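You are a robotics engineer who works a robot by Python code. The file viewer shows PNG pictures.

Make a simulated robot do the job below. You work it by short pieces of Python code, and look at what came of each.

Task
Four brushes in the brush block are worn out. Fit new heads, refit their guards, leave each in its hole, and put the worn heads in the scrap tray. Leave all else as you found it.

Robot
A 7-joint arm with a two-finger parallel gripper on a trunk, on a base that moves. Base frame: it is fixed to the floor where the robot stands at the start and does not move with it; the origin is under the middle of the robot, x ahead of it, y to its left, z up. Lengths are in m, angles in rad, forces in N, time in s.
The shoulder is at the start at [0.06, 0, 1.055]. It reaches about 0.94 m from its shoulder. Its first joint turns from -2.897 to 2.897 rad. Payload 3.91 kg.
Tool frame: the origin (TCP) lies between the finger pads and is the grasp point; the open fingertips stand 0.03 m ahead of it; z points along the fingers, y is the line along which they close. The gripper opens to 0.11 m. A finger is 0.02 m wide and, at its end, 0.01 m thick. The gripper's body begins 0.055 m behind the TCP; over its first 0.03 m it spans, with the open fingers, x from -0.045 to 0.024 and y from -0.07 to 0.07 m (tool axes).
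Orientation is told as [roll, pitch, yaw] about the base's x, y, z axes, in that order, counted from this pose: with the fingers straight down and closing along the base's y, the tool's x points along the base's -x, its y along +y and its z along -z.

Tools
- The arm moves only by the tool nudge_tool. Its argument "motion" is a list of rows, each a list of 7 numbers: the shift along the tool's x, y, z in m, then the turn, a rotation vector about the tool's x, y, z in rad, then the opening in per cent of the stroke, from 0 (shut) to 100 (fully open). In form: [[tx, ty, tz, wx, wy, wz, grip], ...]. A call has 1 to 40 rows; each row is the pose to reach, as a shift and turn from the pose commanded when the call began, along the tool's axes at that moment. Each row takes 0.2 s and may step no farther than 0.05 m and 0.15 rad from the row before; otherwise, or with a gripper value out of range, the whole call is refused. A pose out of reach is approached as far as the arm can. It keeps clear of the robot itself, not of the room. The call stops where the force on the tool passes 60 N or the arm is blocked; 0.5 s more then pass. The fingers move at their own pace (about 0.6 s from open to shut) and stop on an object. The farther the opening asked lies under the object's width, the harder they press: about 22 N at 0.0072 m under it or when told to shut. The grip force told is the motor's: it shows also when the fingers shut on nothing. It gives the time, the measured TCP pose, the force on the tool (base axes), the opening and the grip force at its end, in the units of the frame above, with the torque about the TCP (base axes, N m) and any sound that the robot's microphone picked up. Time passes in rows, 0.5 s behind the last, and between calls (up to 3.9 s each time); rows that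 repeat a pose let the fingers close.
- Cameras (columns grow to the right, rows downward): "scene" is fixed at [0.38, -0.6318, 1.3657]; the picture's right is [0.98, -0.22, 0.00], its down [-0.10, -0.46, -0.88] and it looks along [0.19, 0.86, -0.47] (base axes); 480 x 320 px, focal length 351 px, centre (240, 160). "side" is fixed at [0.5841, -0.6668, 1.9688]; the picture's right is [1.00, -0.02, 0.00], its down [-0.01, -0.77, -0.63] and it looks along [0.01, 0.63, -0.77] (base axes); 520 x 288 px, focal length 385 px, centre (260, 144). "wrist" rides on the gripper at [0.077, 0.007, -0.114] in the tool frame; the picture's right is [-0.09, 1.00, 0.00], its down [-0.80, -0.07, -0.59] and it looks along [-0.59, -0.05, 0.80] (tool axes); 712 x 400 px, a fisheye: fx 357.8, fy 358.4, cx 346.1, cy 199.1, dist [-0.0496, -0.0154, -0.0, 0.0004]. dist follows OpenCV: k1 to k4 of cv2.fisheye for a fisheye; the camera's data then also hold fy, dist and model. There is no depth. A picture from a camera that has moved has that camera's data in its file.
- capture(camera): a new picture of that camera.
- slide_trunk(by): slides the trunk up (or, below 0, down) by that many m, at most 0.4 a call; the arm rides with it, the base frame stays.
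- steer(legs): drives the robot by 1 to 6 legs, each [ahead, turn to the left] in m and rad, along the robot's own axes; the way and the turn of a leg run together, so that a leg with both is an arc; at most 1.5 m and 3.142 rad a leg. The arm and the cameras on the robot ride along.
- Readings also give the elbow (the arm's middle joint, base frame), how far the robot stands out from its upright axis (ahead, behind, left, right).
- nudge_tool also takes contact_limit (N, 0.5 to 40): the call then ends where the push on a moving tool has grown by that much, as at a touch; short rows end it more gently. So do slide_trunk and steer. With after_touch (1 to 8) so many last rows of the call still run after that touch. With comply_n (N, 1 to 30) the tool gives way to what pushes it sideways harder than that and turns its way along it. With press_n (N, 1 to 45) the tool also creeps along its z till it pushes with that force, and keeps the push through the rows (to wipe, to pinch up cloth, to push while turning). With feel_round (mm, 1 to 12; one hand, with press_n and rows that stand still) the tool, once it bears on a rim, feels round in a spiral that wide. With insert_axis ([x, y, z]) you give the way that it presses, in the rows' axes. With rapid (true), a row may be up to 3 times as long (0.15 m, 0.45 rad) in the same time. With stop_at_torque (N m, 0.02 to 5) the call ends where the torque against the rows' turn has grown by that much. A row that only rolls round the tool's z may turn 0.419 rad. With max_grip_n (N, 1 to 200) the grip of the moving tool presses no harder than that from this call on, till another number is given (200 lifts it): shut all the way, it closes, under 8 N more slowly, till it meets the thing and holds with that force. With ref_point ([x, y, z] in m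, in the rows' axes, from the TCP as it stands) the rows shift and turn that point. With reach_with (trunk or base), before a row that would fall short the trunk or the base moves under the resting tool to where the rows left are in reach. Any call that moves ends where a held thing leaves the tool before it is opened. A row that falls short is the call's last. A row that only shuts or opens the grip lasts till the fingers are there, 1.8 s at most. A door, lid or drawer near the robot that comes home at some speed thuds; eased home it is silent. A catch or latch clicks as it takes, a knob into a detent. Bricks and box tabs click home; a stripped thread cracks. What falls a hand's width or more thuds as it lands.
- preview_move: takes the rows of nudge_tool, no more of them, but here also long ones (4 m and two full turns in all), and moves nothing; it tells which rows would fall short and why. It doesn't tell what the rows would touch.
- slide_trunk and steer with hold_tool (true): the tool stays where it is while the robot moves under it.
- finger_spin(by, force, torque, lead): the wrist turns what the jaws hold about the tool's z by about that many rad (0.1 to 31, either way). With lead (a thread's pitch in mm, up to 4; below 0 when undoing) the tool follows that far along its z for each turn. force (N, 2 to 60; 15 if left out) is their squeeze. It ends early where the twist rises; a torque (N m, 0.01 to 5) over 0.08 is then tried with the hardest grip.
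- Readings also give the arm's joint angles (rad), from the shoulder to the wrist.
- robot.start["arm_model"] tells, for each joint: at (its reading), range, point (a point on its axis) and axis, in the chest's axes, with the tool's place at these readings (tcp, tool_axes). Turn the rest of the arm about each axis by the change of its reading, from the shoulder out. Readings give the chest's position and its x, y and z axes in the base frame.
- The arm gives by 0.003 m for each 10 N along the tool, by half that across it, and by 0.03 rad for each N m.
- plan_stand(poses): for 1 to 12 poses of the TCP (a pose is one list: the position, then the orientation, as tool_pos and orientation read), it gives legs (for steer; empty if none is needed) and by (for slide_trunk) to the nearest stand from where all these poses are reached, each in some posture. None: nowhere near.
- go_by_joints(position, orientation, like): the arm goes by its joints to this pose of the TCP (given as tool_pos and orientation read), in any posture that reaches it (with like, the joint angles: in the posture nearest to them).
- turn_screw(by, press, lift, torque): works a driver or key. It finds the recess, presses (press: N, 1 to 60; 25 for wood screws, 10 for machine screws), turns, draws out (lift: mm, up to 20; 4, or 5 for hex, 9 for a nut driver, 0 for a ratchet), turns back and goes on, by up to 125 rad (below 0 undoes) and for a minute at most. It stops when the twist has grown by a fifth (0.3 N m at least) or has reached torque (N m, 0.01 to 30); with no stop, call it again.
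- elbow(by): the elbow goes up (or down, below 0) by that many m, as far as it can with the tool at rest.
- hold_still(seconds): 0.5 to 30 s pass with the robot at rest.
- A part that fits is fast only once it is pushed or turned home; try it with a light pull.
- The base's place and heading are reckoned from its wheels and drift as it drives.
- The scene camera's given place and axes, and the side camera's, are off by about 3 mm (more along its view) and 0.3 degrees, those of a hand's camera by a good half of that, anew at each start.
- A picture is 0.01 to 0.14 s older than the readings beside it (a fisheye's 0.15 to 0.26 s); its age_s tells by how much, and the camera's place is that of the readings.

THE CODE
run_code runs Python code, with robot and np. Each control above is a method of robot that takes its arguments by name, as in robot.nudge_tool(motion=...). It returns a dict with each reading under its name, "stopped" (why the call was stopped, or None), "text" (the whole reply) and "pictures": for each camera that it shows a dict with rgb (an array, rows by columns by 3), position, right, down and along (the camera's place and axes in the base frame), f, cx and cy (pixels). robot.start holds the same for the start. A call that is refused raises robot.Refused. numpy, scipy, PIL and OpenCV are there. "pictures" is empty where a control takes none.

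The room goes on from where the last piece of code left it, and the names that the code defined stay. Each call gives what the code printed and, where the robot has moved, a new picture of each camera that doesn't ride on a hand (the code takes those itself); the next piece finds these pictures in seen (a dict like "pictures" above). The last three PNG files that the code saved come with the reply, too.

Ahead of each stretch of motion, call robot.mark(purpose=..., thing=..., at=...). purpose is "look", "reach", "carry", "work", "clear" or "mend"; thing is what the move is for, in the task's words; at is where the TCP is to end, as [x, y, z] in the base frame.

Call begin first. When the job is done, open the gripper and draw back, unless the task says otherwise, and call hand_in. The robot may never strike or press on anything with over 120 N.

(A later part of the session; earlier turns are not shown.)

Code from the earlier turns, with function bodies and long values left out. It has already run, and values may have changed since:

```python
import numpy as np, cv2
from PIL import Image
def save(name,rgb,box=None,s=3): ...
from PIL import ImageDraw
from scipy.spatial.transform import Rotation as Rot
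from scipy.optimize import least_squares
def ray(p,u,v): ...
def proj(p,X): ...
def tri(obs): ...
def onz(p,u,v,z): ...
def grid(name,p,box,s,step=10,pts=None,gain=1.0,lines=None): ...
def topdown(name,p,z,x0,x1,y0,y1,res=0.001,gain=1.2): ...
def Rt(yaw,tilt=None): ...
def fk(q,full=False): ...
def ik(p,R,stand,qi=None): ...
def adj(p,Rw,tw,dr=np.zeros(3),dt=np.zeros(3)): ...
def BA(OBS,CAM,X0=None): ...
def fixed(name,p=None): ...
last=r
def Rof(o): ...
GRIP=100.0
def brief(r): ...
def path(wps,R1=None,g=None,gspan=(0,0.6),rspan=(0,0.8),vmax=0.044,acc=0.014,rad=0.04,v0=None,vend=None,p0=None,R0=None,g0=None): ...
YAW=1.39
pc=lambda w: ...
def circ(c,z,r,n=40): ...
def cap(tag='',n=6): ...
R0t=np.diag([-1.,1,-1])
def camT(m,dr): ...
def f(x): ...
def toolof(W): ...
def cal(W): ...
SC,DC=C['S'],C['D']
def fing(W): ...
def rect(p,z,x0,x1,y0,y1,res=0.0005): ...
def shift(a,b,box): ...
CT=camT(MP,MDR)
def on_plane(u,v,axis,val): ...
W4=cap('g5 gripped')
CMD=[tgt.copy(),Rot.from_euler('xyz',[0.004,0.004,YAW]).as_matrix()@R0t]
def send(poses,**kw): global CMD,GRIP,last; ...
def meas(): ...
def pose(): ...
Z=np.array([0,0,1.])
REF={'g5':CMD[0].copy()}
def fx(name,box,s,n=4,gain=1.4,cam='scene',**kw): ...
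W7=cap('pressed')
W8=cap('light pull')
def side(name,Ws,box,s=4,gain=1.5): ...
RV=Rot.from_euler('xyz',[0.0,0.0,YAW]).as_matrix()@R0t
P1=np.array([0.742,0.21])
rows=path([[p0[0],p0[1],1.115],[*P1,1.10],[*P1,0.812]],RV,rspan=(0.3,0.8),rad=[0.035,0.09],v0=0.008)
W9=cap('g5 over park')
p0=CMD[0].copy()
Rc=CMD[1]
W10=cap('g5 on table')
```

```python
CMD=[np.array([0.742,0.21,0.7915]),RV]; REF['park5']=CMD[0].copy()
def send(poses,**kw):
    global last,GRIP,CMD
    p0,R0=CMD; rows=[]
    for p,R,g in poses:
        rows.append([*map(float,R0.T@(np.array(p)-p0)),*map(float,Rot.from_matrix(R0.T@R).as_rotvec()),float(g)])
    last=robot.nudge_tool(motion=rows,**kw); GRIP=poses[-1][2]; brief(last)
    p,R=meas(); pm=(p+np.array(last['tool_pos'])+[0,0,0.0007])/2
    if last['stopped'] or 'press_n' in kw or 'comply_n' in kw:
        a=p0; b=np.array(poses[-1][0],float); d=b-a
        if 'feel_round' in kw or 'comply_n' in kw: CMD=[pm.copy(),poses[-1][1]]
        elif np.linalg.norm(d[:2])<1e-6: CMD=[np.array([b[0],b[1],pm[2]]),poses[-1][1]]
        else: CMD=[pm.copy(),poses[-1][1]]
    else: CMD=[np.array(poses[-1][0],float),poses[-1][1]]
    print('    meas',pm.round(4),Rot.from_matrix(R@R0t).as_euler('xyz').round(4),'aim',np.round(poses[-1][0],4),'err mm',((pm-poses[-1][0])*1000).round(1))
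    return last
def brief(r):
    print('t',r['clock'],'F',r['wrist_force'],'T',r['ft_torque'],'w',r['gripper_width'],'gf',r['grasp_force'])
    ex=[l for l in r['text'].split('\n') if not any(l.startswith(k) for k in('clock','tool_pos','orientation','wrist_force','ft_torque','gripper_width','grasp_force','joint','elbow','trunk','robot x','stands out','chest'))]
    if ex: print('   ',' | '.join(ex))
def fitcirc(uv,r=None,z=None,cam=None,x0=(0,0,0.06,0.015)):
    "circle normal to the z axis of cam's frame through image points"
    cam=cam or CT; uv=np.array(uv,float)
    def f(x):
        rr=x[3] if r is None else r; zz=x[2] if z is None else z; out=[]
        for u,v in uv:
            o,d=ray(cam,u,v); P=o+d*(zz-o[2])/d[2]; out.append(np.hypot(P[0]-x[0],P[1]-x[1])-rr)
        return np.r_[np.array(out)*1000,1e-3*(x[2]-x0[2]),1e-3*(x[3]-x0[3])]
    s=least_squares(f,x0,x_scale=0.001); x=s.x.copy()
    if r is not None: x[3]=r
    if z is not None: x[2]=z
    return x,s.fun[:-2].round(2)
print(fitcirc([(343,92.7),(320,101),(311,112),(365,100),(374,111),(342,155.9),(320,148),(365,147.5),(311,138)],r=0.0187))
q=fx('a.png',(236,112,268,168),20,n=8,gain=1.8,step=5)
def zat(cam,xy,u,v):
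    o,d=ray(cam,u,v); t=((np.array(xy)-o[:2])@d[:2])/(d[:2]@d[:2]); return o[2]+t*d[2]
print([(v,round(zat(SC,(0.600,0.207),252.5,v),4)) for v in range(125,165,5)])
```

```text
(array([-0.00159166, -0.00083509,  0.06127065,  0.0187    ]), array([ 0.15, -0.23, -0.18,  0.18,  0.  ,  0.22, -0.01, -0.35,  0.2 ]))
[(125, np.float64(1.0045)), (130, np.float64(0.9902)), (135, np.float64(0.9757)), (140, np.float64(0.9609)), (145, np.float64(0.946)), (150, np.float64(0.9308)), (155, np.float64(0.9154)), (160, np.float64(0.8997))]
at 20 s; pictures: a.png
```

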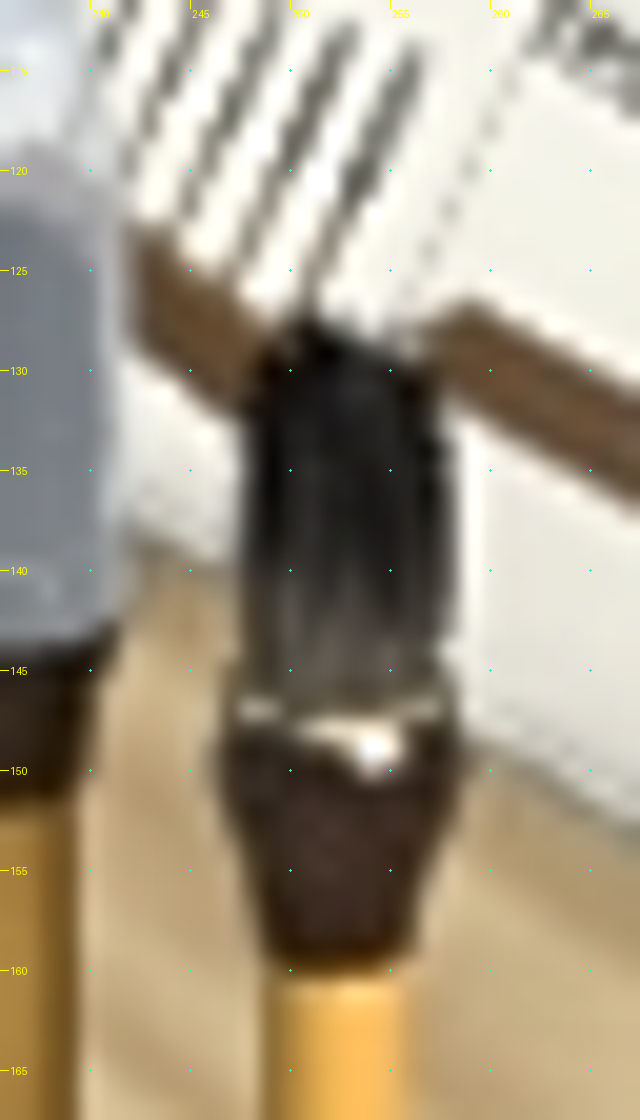

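```python
def cat(*segs): return [r for s in segs for r in s]
robot.mark(purpose='reach',thing='worn head of the largest brush',at=[0.6002,0.208,0.980])
p0=CMD[0].copy(); g=pc(0.056)
rows=[(p0,RV,g)]+path([[*p0[:2],1.075],[0.6002,0.208,1.075],[0.6002,0.208,0.980]],RV,g=g,g0=g,rad=[0.10,0.04],v0=0.012,vend=0.006)
for q in rows: print(q[0].round(3),end=' ')
send(rows)
W11=cap('at worn5'); grid('a.png',cal(W11),(260,40,430,250),6,gain=1.8)
```

```text
[0.742 0.21  0.792] [0.742 0.21  0.803] [0.742 0.21  0.828] [0.742 0.21  0.867] [0.742 0.21  0.909] [0.742 0.21  0.952] [0.741 0.21  0.995] [0.732 0.21  1.036] [0.705 0.209 1.067] [0.663 0.209 1.075] [0.621 0.208 1.072] [0.6   0.208 1.038] [0.6   0.208 1.005] [0.6   0.208 0.986] [0.6   0.208 0.98 ] t 23.7 F [-0.6, -1.0, 0.2] T [0.01, 0.01, -0.02] w 0.0566 gf 0.1
    meas [0.5987 0.2075 0.9782] [0.003  0.005  1.3883] aim [0.6002 0.208  0.98  ] err mm [-1.5 -0.5 -1.8]
at 24 s; pictures: scene, side, a.png
```

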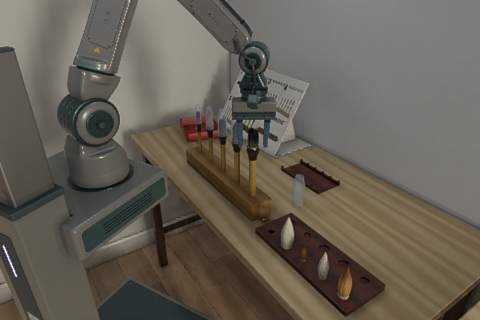

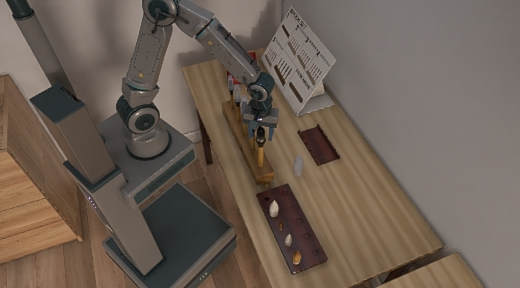

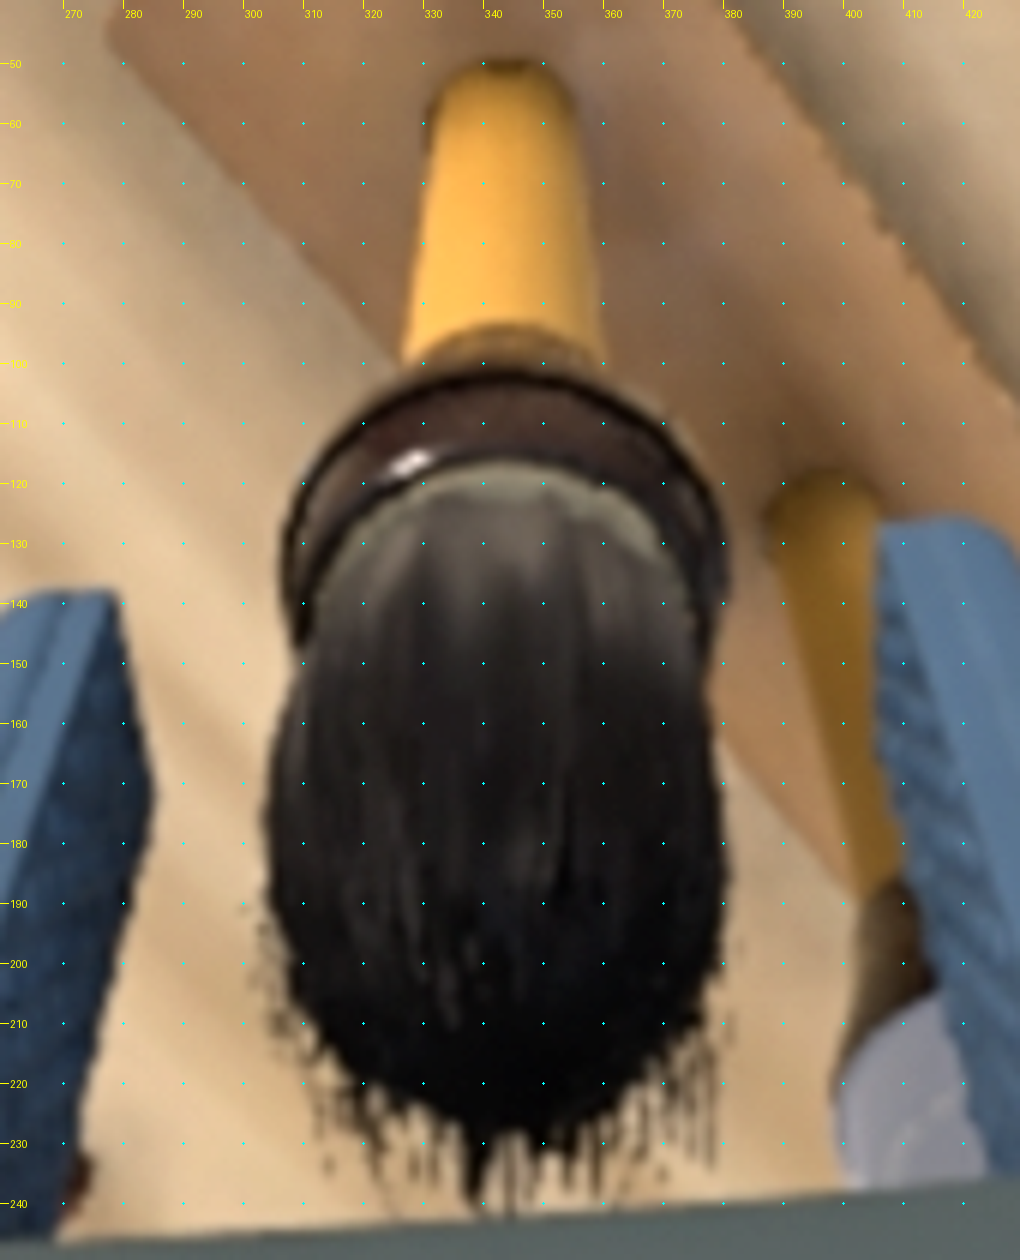

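```python
from scipy.ndimage import map_coordinates
def edges(W,c,rad,angs,span=5,sign=1,chan=None):
    "subpixel edges along rays from image point c; sign=1: dark inside, bright outside"
    img=W['rgb'].astype(float); img=img.mean(2) if chan is None else img@np.array(chan,float); out=[]
    for a in np.radians(angs):
        d=np.array([np.sin(a),-np.cos(a)]); rr=rad(a) if callable(rad) else rad
        t=np.arange(rr-span,rr+span,0.1); P=np.array(c)+t[:,None]*d
        v=map_coordinates(img,[P[:,1],P[:,0]],order=3); g=np.gradient(v)*sign; out.append(P[np.argmax(g)])
    return np.array(out)
def edges3(W,x,angs,span=0.0015,sign=1,chan=None,cam=None):
    "edges near the model circle x=(cx,cy,z,r) in tool frame; angle 0 = toward the camera (+x)"
    cam=cam or CT; img=W['rgb'].astype(float); img=img.mean(2) if chan is None else img@np.array(chan,float); out=[]
    from scipy.ndimage import gaussian_filter1d
    for a in np.radians(angs):
        t=np.linspace(x[3]-span,x[3]+span,81); P=np.stack([x[0]+t*np.cos(a),x[1]+t*np.sin(a),np.full_like(t,x[2])],1); uv=proj(cam,P)
        v=map_coordinates(img,[uv[:,1],uv[:,0]],order=3); g=gaussian_filter1d(v,3,order=1)*sign; out.append(uv[np.argmax(g)])
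    return np.array(out)
def show(name,W,box,s,circs=(),pts=(),gain=1.7,step=10):
    q=dict(CT); q['rgb']=W['rgb']
    grid(name,q,box,s,gain=gain,step=step,lines=[circ(c[:2],c[2],c[3],60) for c in circs])
    im=Image.open(name); d=ImageDraw.Draw(im)
    for u,v in pts:
        x,y=(u-box[0]+.5)*s,(v-box[1]+.5)*s; d.ellipse([x-2,y-2,x+2,y+2],fill=(255,0,0))
    im.save(name)
x,_=fitcirc([(343,100.7),(306.3,134),(381,136),(320,108.3),(368,109)],z=0.047); print(x,_)
e=edges3(W11,x,np.r_[np.arange(-105,-30,7.5),np.arange(35,106,7.5)]); x,res=fitcirc(e,z=0.047); print(x.round(5),res)
x2,_=fitcirc([(343,116.5),(320,127),(366,126),(313,140),(373.5,140)],z=0.036); print(x2,_)
e2=edges3(W11,x2,np.arange(-70,71,10),sign=-1,span=0.001); x2,res=fitcirc(e2,z=0.036); print(x2.round(5),res)
print('belly',on_plane(303.3,177,0,0),on_plane(380.6,183,0,0))
show('a.png',W11,(295,85,395,165),11,[x,x2],np.r_[e,e2])
```

```text
[-0.00073698 -0.00013341  0.047       0.01876717] [ 0.04 -0.01  0.02 -0.   -0.05]
[-0.00119 -0.00021  0.047    0.01891] [ 0.31 -0.16  0.01 -0.11 -0.02 -0.18 -0.01 -0.03  0.06  0.14  0.02  0.02
  0.25 -0.16 -0.1  -0.07 -0.13  0.11  0.09 -0.04]
[-0.00014017 -0.00018012  0.036       0.01442342] [ 0.15 -0.19 -0.07  0.1   0.01]
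[-8.000e-04 -9.000e-05  3.600e-02  1.504e-02] [ 0.21 -0.1   0.04 -0.1  -0.2  -0.01  0.    0.12  0.1  -0.15 -0.08  0.32
  0.13 -0.2  -0.08]
belly [ 0.         -0.01674827  0.00985906] [0.         0.01457811 0.00131736]
at 24 s; pictures: a.png
```

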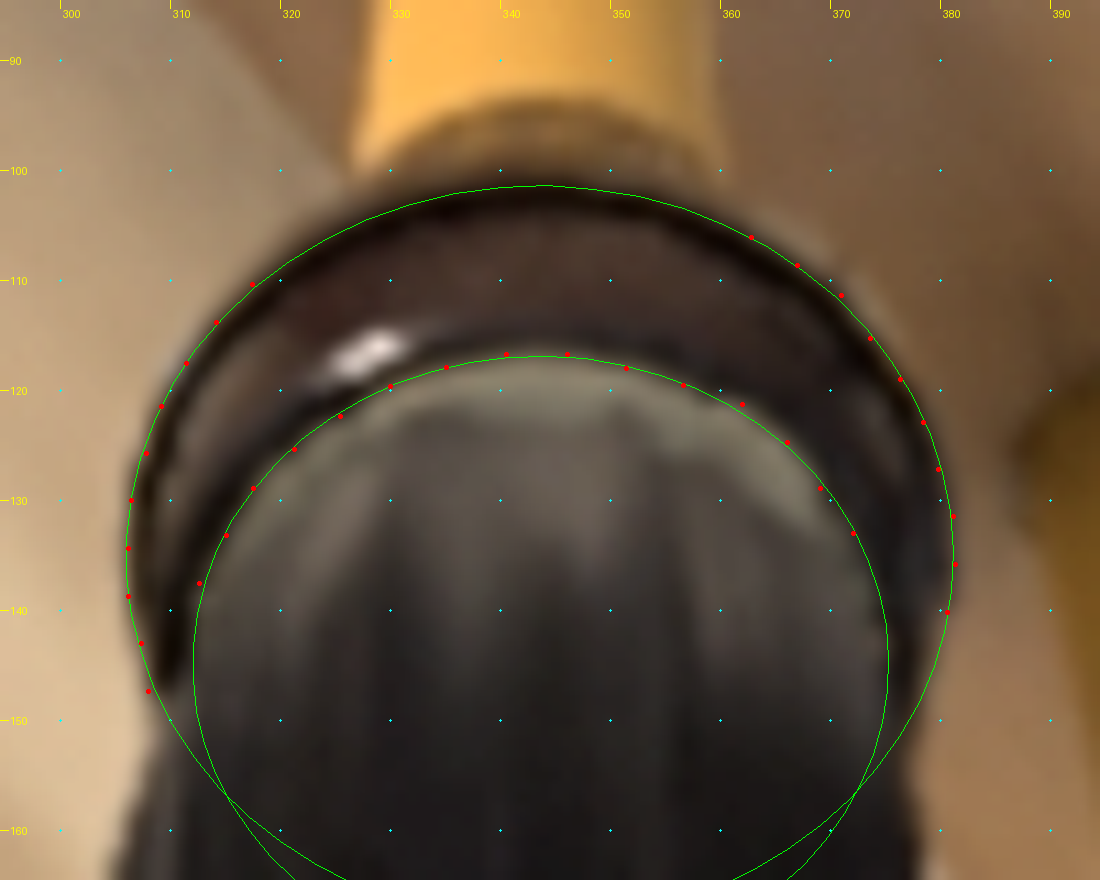

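```python
CMD[0]=CMD[0]+np.array([-0.001,-0.0003,-0.0015])   # re-sync my record of the commanded pose (no motion)
p0=CMD[0]+RV@np.array([-0.0005,-0.0005,0]); REF['h5']=p0.copy()
robot.mark(purpose='work',thing='worn head of the largest brush',at=list(p0+Z*0.006))
send([(p0,RV,0),(p0,RV,0)])
W12=cap('worn5 gripped')
send([(p0+Z*d,RV,0) for d in(0.002,0.004,0.006,0.007)])
W13=cap('worn5 pulled')
side('a.png',[W11,W12,W13],(285,30,405,245),4.2,1.8)
```

```text
t 24.4 F [1.0, -0.4, -0.4] T [-0.01, 0.02, -0.01] w 0.031 gf 22.6
    meas [0.6001 0.2076 0.9788] [0.0025 0.0032 1.3883] aim [0.5998 0.2081 0.9785] err mm [ 0.3 -0.5  0.3]
t 25.6 F [-0.3, 0.2, 0.5] T [-0.11, 0.09, -0.02] w 0.0269 gf 22.3
    meas [0.6011 0.208  0.988 ] [0.0046 0.0071 1.3888] aim [0.5998 0.2081 0.9855] err mm [ 1.3 -0.1  2.5]
at 26 s; pictures: scene, side, a.png
```

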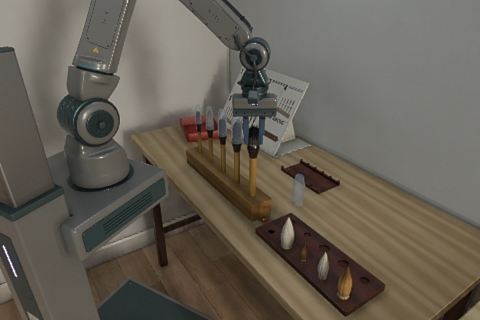

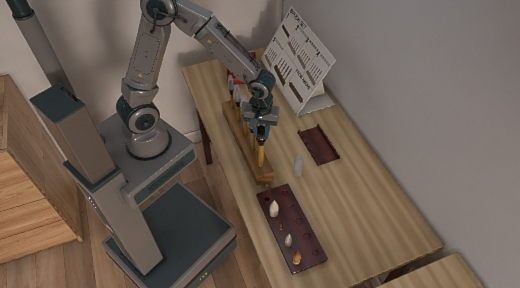

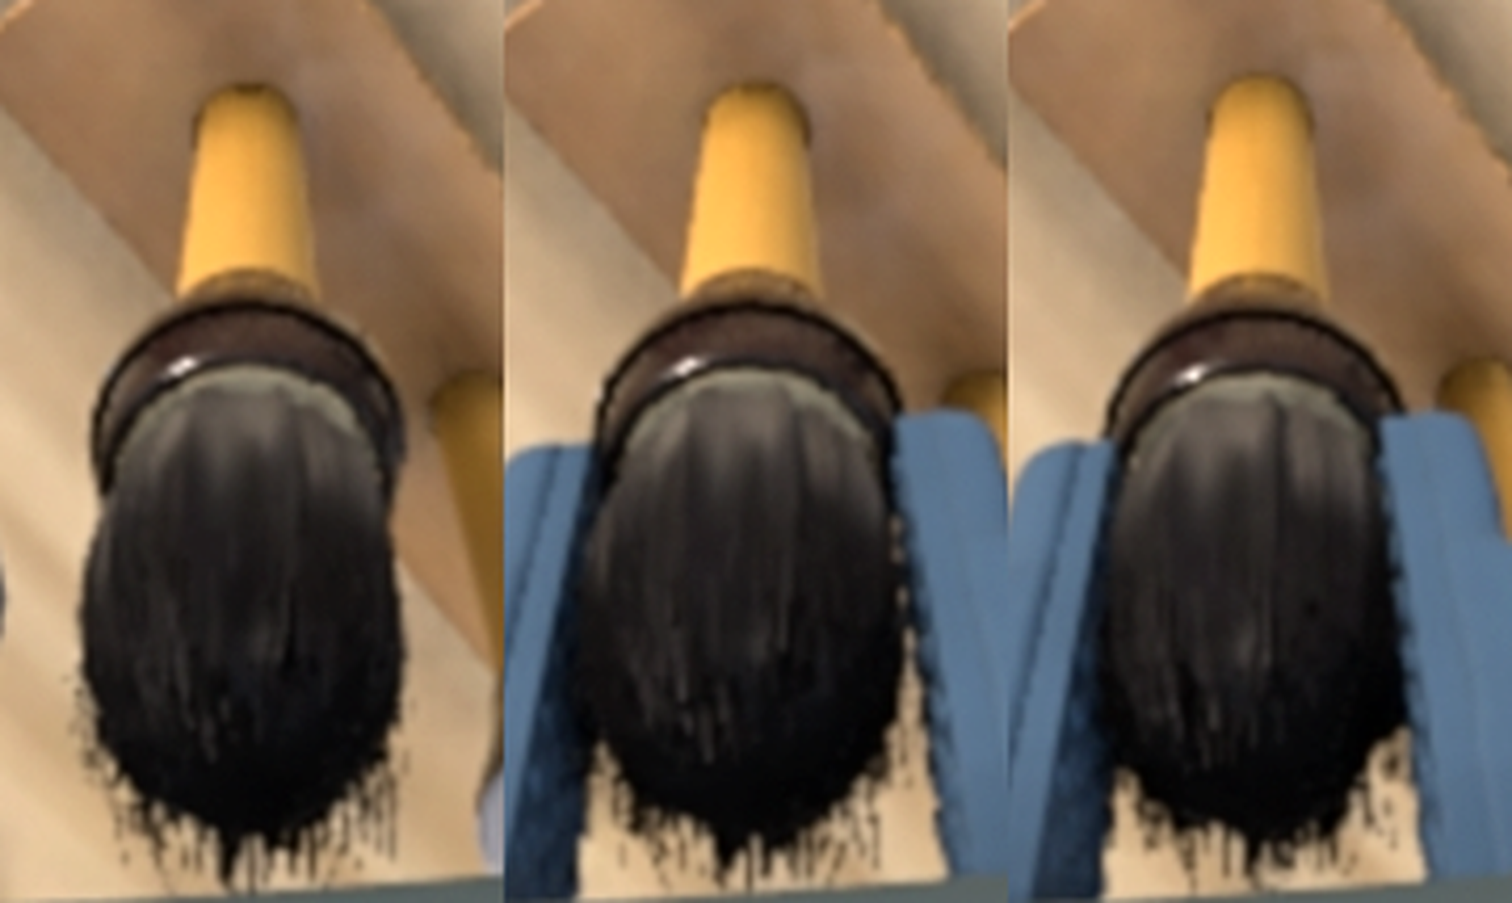

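```python
robot.mark(purpose='mend',thing='largest worn brush, back down in its hole',at=list(REF['h5']))
p0=REF['h5']
r=send([(p0+Z*d,RV,0) for d in(0.003,-0.001,-0.004,-0.006,-0.006)])
W14=cap('worn5 pressed')
robot.mark(purpose='work',thing='worn head of the largest brush',at=list(p0+Z*0.005))
r=send([(p0+Z*d,RV,0) for d in(-0.002,0.001,0.004,0.005,0.005)])
W15=cap('worn5 pulled2')
side('a.png',[W13,W14,W15],(285,30,405,245),4.2,1.8)
```

```text
t 26.6 F [-0.4, -1.1, 16.5] T [-0.06, 0.25, 0.01] w 0.0269 gf 21.6
    meas [0.6007 0.208  0.9814] [0.0059 0.0077 1.3897] aim [0.5998 0.2081 0.9725] err mm [ 0.9 -0.1  8.9]
t 27.7 F [0.2, -0.9, -0.9] T [-0.11, 0.04, 0.0] w 0.0269 gf 22.0
    meas [0.6012 0.2089 0.9856] [0.0025 0.0081 1.39  ] aim [0.5998 0.2081 0.9835] err mm [1.4 0.8 2.1]
at 28 s; pictures: scene, side, a.png
```

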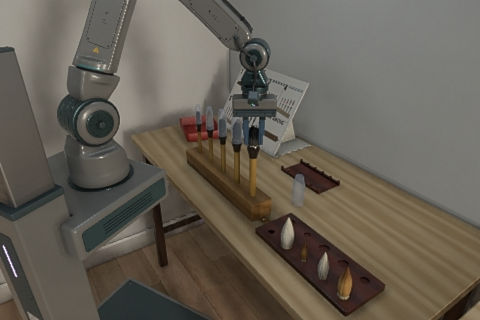

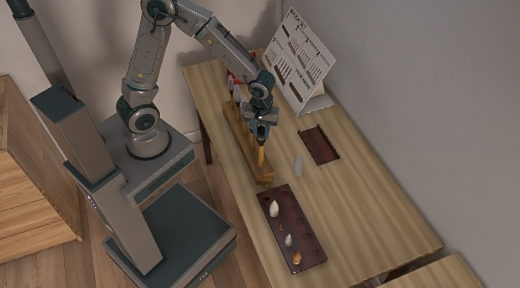

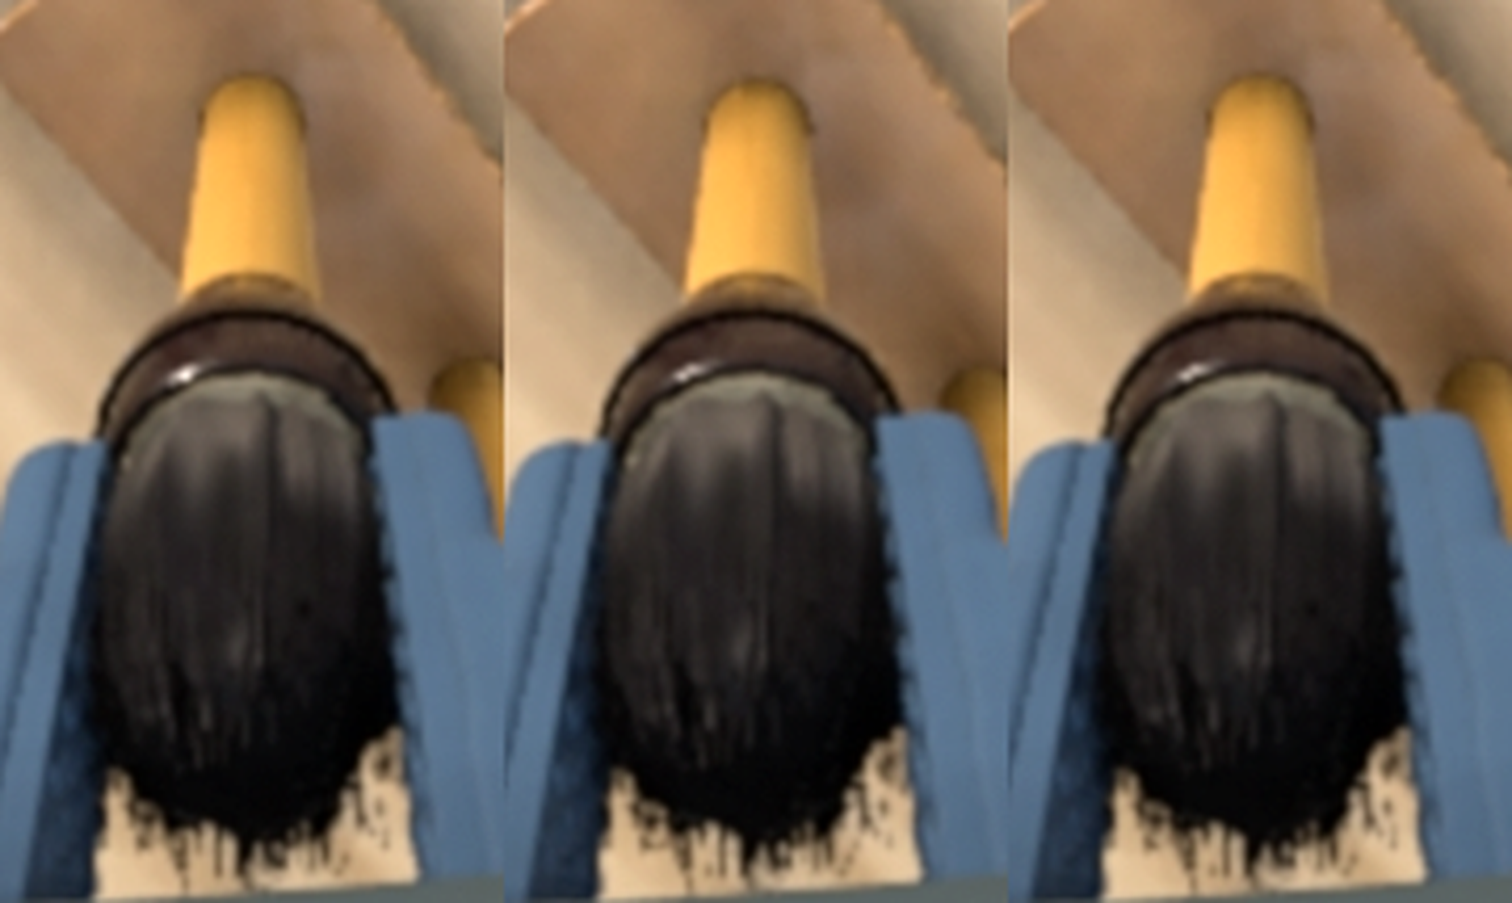

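```python
p0=REF['h5']
r=send([(p0+Z*d,RV,0) for d in(0.001,-0.003,-0.006,-0.0085,-0.0085,-0.0085)])
print(r['tool_pos'],r['chest position'])
for d in(-0.002,-0.0005,0.001):
    r=send([(p0+Z*d,RV,0)]*3); print(r['tool_pos'])
W16=cap('worn5 test')
side('a.png',[W14,W15,W16],(285,30,405,245),4.2,1.8)
```

```text
t 29.0 F [-1.0, -1.2, 21.9] T [-0.14, 0.27, 0.01] w 0.0269 gf 21.5
    mean force: [-1.37, -1.35, 21.78]
    meas [0.6008 0.2084 0.9815] [0.0032 0.0081 1.3875] aim [0.5998 0.2081 0.97  ] err mm [ 1.1  0.3 11.5]
[0.6009, 0.2079, 0.9806] [0.154, 0.1781, 1.0561]
t 29.7 F [-1.3, -1.2, 6.0] T [-0.14, 0.16, -0.01] w 0.0269 gf 22.2
    mean force: [-1.12, -1.31, 5.98]
    meas [0.6008 0.2088 0.9817] [0.004  0.0084 1.3882] aim [0.5998 0.2081 0.9765] err mm [1.  0.7 5.2]
[0.6009, 0.2083, 0.9808]
t 30.4 F [-0.8, -1.0, 2.7] T [-0.07, 0.08, -0.04] w 0.0269 gf 22.1
    mean force: [-0.4, -0.94, 2.69]
    meas [0.6007 0.2088 0.9817] [0.0037 0.0077 1.3884] aim [0.5998 0.2081 0.978 ] err mm [1.  0.7 3.7]
[0.6008, 0.2082, 0.9808]
t 31.3 F [0.4, -1.7, 0.4] T [-0.08, 0.05, -0.01] w 0.0269 gf 22.1
    mean force: [-0.63, -0.8, -1.26]
    meas [0.6022 0.2093 0.982 ] [0.004  0.0072 1.3884] aim [0.5998 0.2081 0.9795] err mm [2.4 1.2 2.5]
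[0.6016, 0.2089, 0.982]
at 31 s; pictures: scene, side, a.png
```

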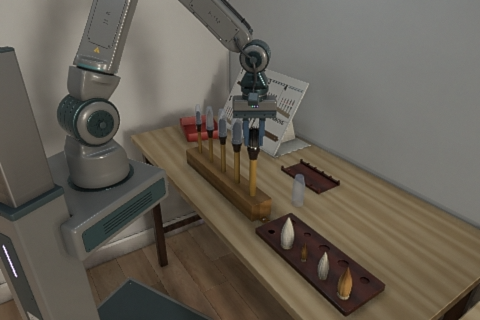

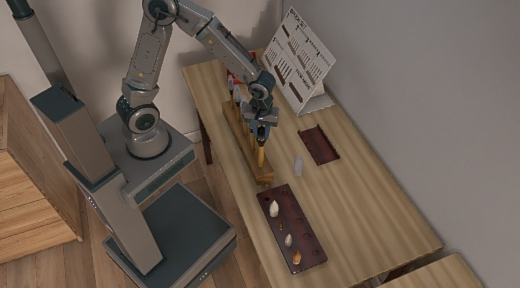

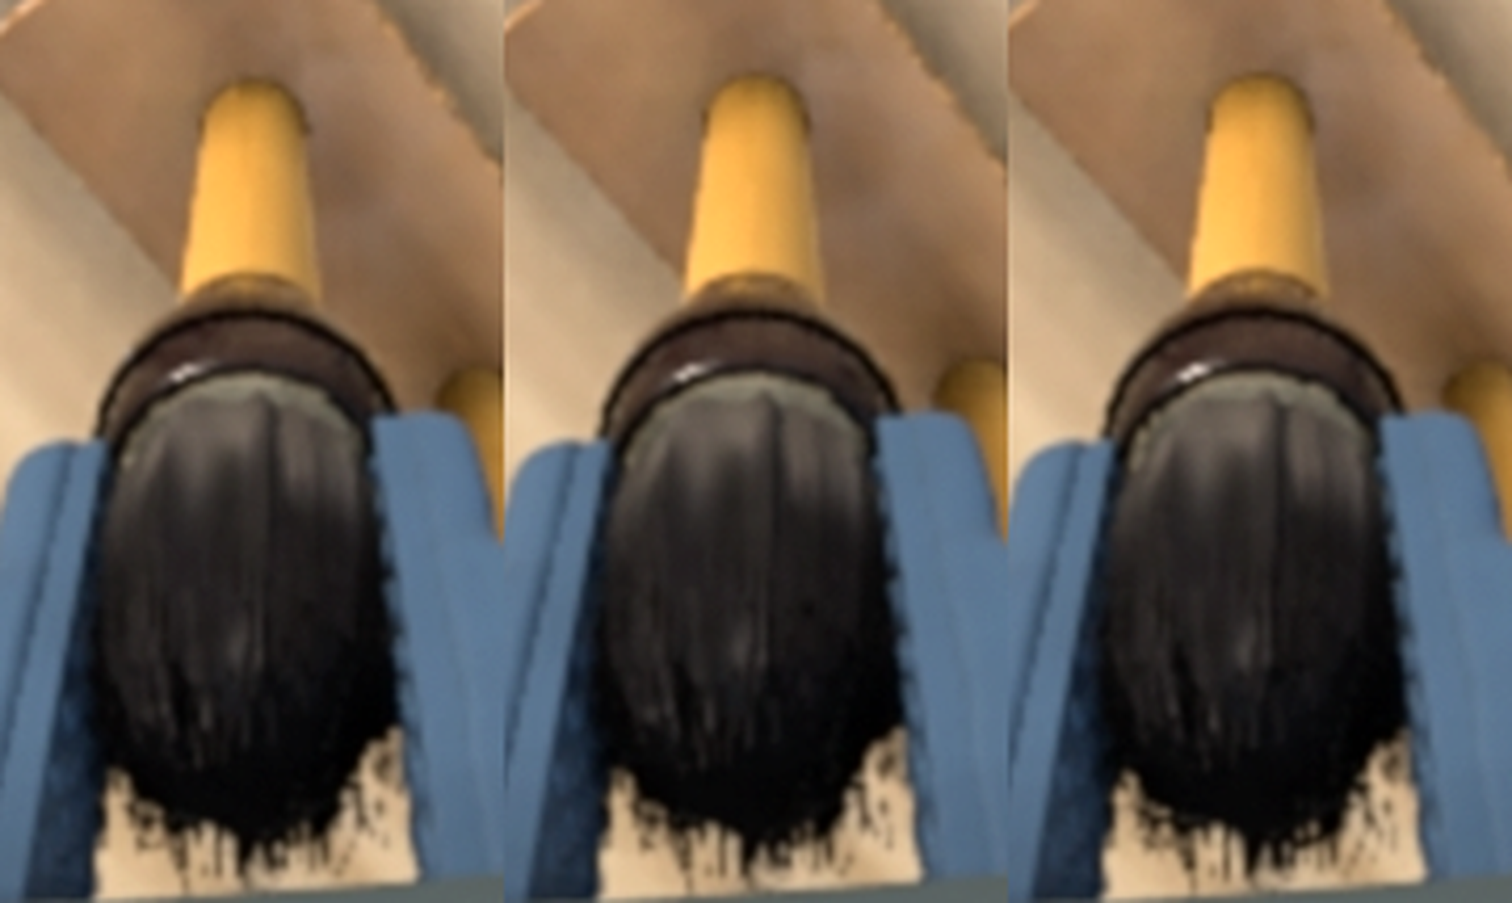

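```python
for d in(0.0022,0.0035):
    r=send([(p0+Z*d,RV,0)]*3); print(r['tool_pos'])
W17=cap('worn5 test2')
side('a.png',[W14,W16,W17],(285,30,405,245),4.2,1.8)
```

```text
t 32.0 F [0.6, -1.0, -1.5] T [-0.1, 0.06, 0.0] w 0.0269 gf 22.1
    mean force: [0.09, -0.38, -1.72]
    meas [0.6013 0.2089 0.9835] [0.0041 0.0057 1.3894] aim [0.5998 0.2081 0.9807] err mm [1.5 0.8 2.8]
[0.6011, 0.2087, 0.9825]
t 32.7 F [0.1, 0.3, 0.0] T [-0.01, 0.04, 0.0] w 0.0269 gf 22.1
    mean force: [0.06, -0.08, -0.74]
    meas [0.6016 0.2087 0.9852] [0.0047 0.0053 1.3894] aim [0.5998 0.2081 0.982 ] err mm [1.8 0.6 3.2]
[0.6025, 0.2087, 0.9854]
at 33 s; pictures: scene, side, a.png
```

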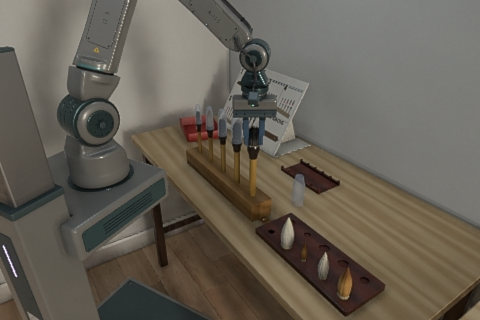

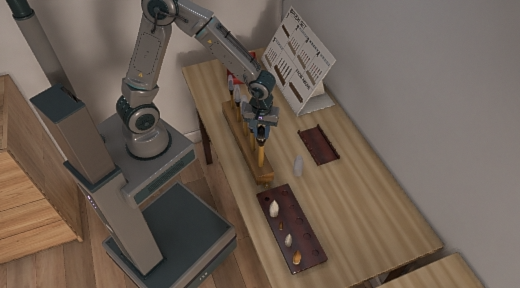

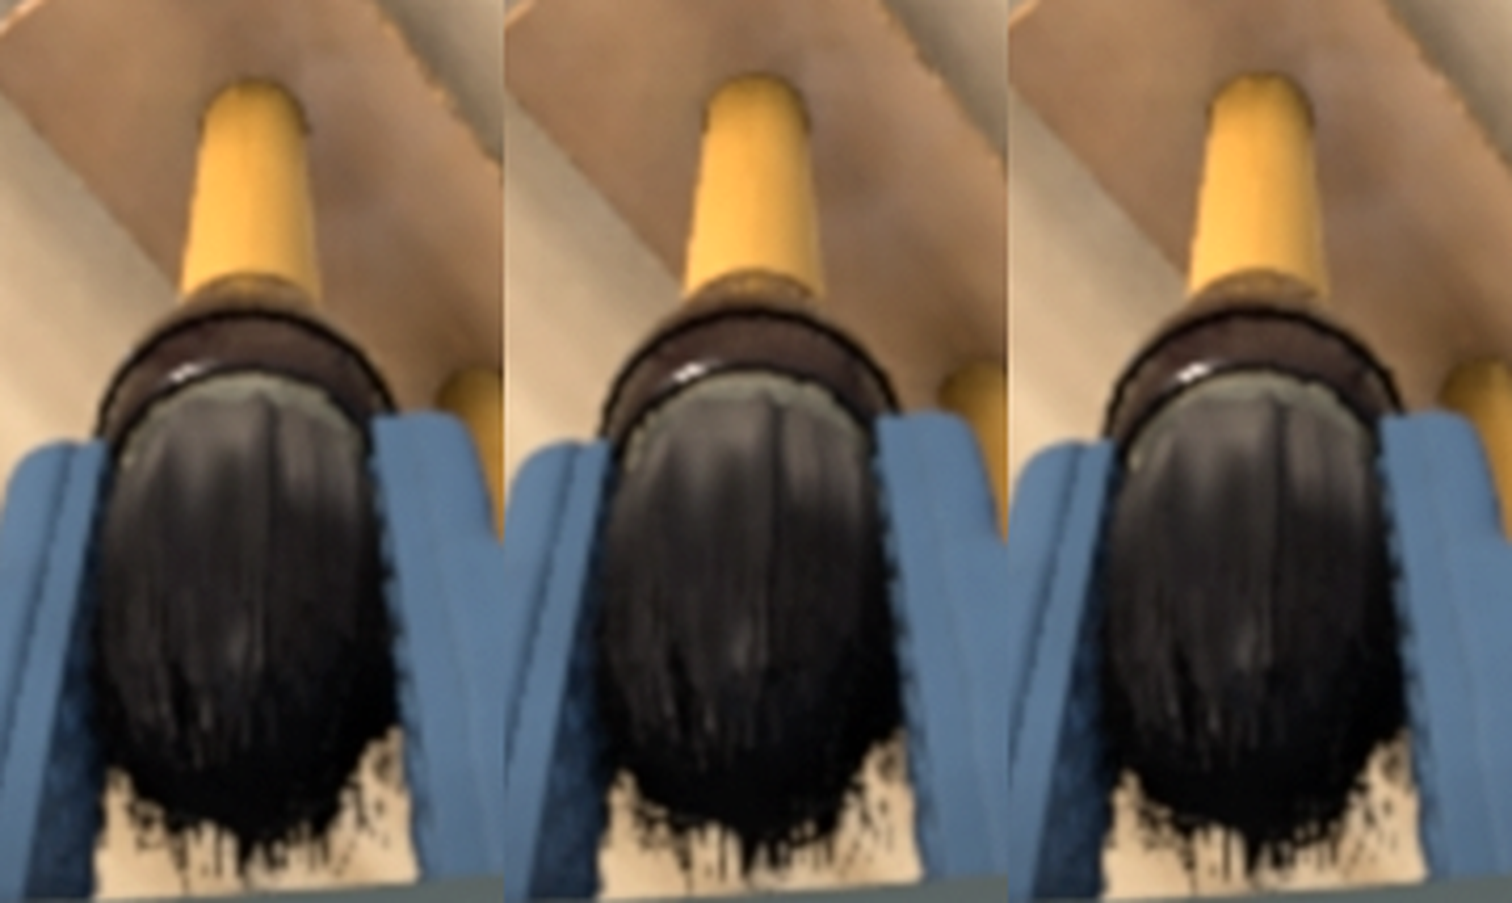

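```python
CMD[0]=np.array([0.6012,0.2087,0.9848])   # re-sync my record with the readings (no motion)
base5=CMD[0]-Z*0.003
def lean(p,R,th,L,up=0.0,axis=None):
    "pose after leaning by th about a point L below p, toward tool -y"
    ax=R@np.array([1.,0,0]) if axis is None else axis
    Q=Rot.from_rotvec(ax*th).as_matrix(); piv=p-Z*L
    return piv+Q@(Z*(L+up)),Q@R
print(lean(base5,RV,0.05,0.21)[0]-base5)
```

```text
[-0.01032456  0.00188725 -0.00026245]
at 33 s; pictures: none, as the robot has not moved
```

```python
robot.mark(purpose='work',thing='worn head of the largest brush',at=list(base5))
rows=[(*lean(base5,RV,th,0.21),0) for th in np.arange(0.006,0.0721,0.006)]
r=send(rows,contact_limit=2.5)
print(r['tool_pos'],r['orientation'])
W18=cap('worn5 lean'); side('a.png',[W17,W18],(285,30,405,245),4.2,1.8)
```

```text
t 35.1 F [0.7, -0.9, 1.9] T [0.02, 0.05, -0.04] w 0.0269 gf 22.6
    stopped in row 9: the force on the tool changed by as much as was asked; the commanded pose now lies on the row's line, as far along as the tool got
    meas [0.5932 0.2088 0.9817] [-3.7100e-02  7.0000e-04  1.3831e+00] aim [0.5863 0.2114 0.9813] err mm [ 6.9 -2.6  0.5]
[0.5927, 0.2084, 0.9813] [-0.037, 0.001, 1.385]
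at 35 s; pictures: scene, side, a.png
```

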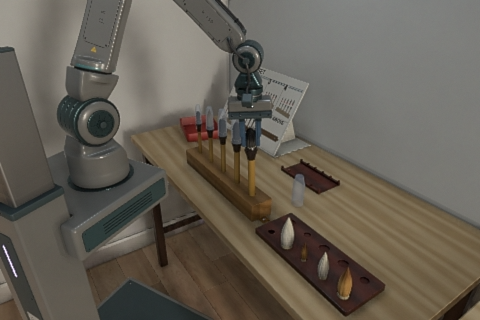

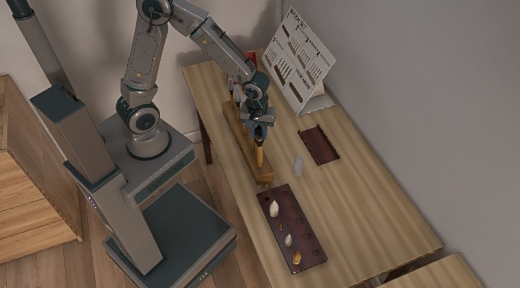

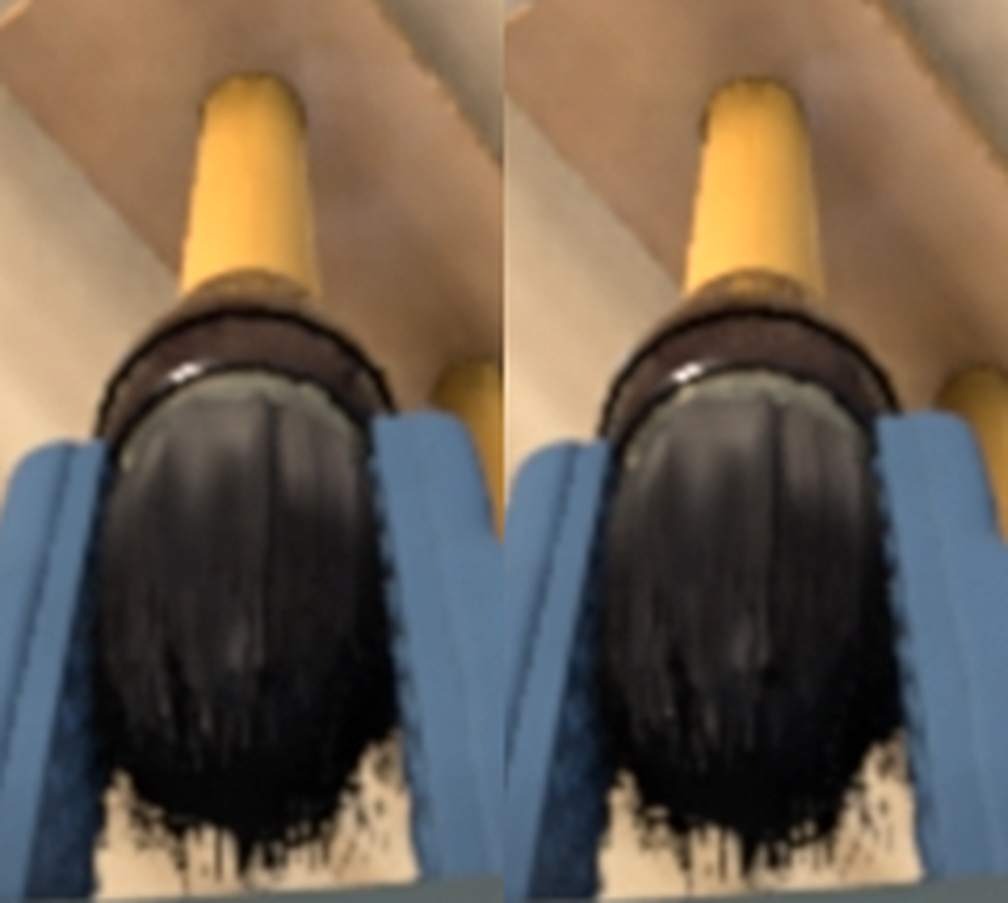

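```python
CMD=list(lean(base5,RV,0.042,0.21))
r=send([(*lean(base5,RV,0.049,0.21),0)]*3)
print(r['tool_pos'],r['orientation'])
```

```text
t 35.8 F [0.5, -2.2, 0.3] T [0.01, 0.32, -0.05] w 0.0269 gf 21.9
    mean force: [0.73, -2.9, 0.03]
    meas [0.5908 0.2099 0.9818] [-0.0456  0.0046  1.3887] aim [0.5911 0.2105 0.9815] err mm [-0.3 -0.6  0.3]
[0.5906, 0.2097, 0.9812] [-0.046, 0.005, 1.391]
at 36 s; pictures: scene, side
```

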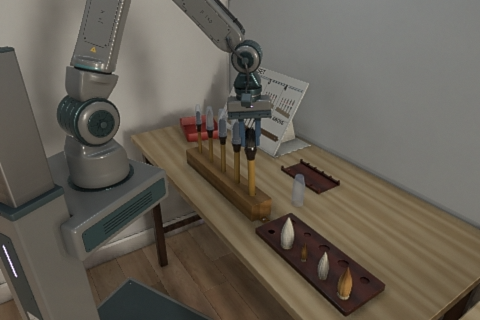

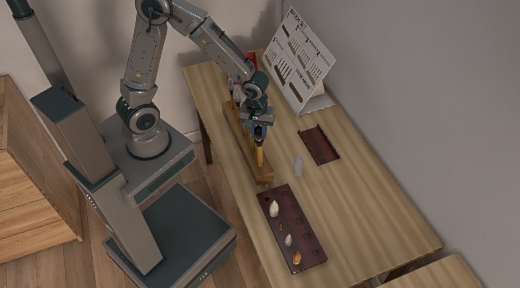

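```python
r=send([(*lean(base5,RV,0.049,0.21,up=u),0) for u in(0.0015,0.003,0.0045,0.006,0.006)])
W19=cap('worn5 lean pull'); side('a.png',[W18,W19],(285,30,405,245),4.2,1.8)
```

```text
t 36.9 F [2.1, -2.1, -0.7] T [-0.08, -0.07, -0.03] w 0.0269 gf 22.0
    heard: pop
    meas [0.5909 0.2107 0.9864] [-0.0574  0.0045  1.3913] aim [0.5908 0.2106 0.9875] err mm [ 0.1  0.1 -1.1]
at 37 s; pictures: scene, side, a.png
```

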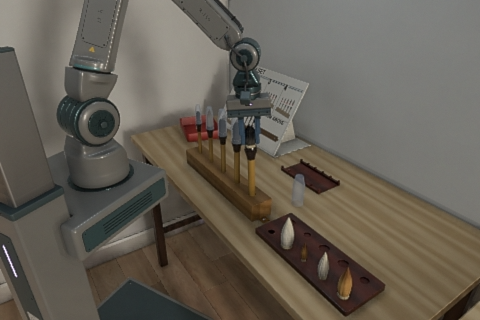

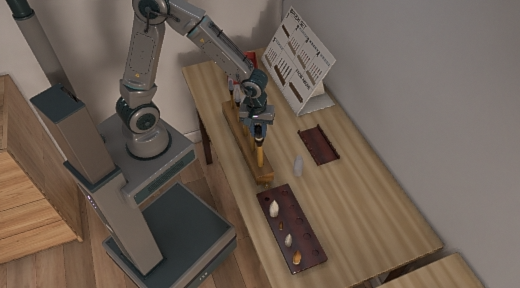

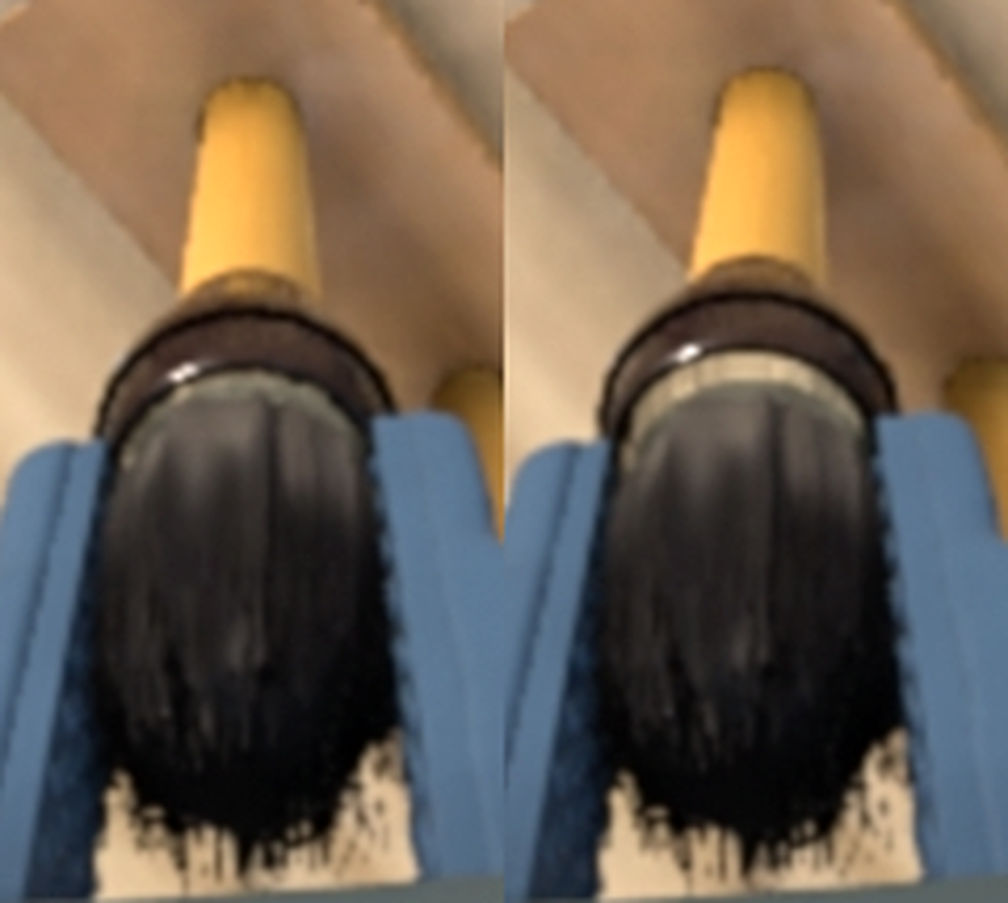

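```python
robot.mark(purpose='carry',thing='worn head of the largest brush',at=[0.51,0.79,0.80])
r=send([(*lean(base5,RV,th,0.21,up=u),0) for th,u in((0.035,0.0065),(0.015,0.007),(0.0,0.009),(0,0.016),(0,0.026),(0,0.032))])
W20=cap('worn5 out'); show('a.png',W20,(280,30,410,250),6,gain=1.8)
q=fx('b.png',(230,105,275,170),16,n=8,gain=1.8,step=5)
```

```text
t 38.5 F [-0.1, -0.5, -0.4] T [-0.01, 0.01, -0.03] w 0.0269 gf 21.7
    meas [0.6008 0.2089 1.0131] [-0.007   0.0036  1.3931] aim [0.6012 0.2087 1.0138] err mm [-0.4  0.2 -0.7]
at 38 s; pictures: scene, side, a.png, b.png
```

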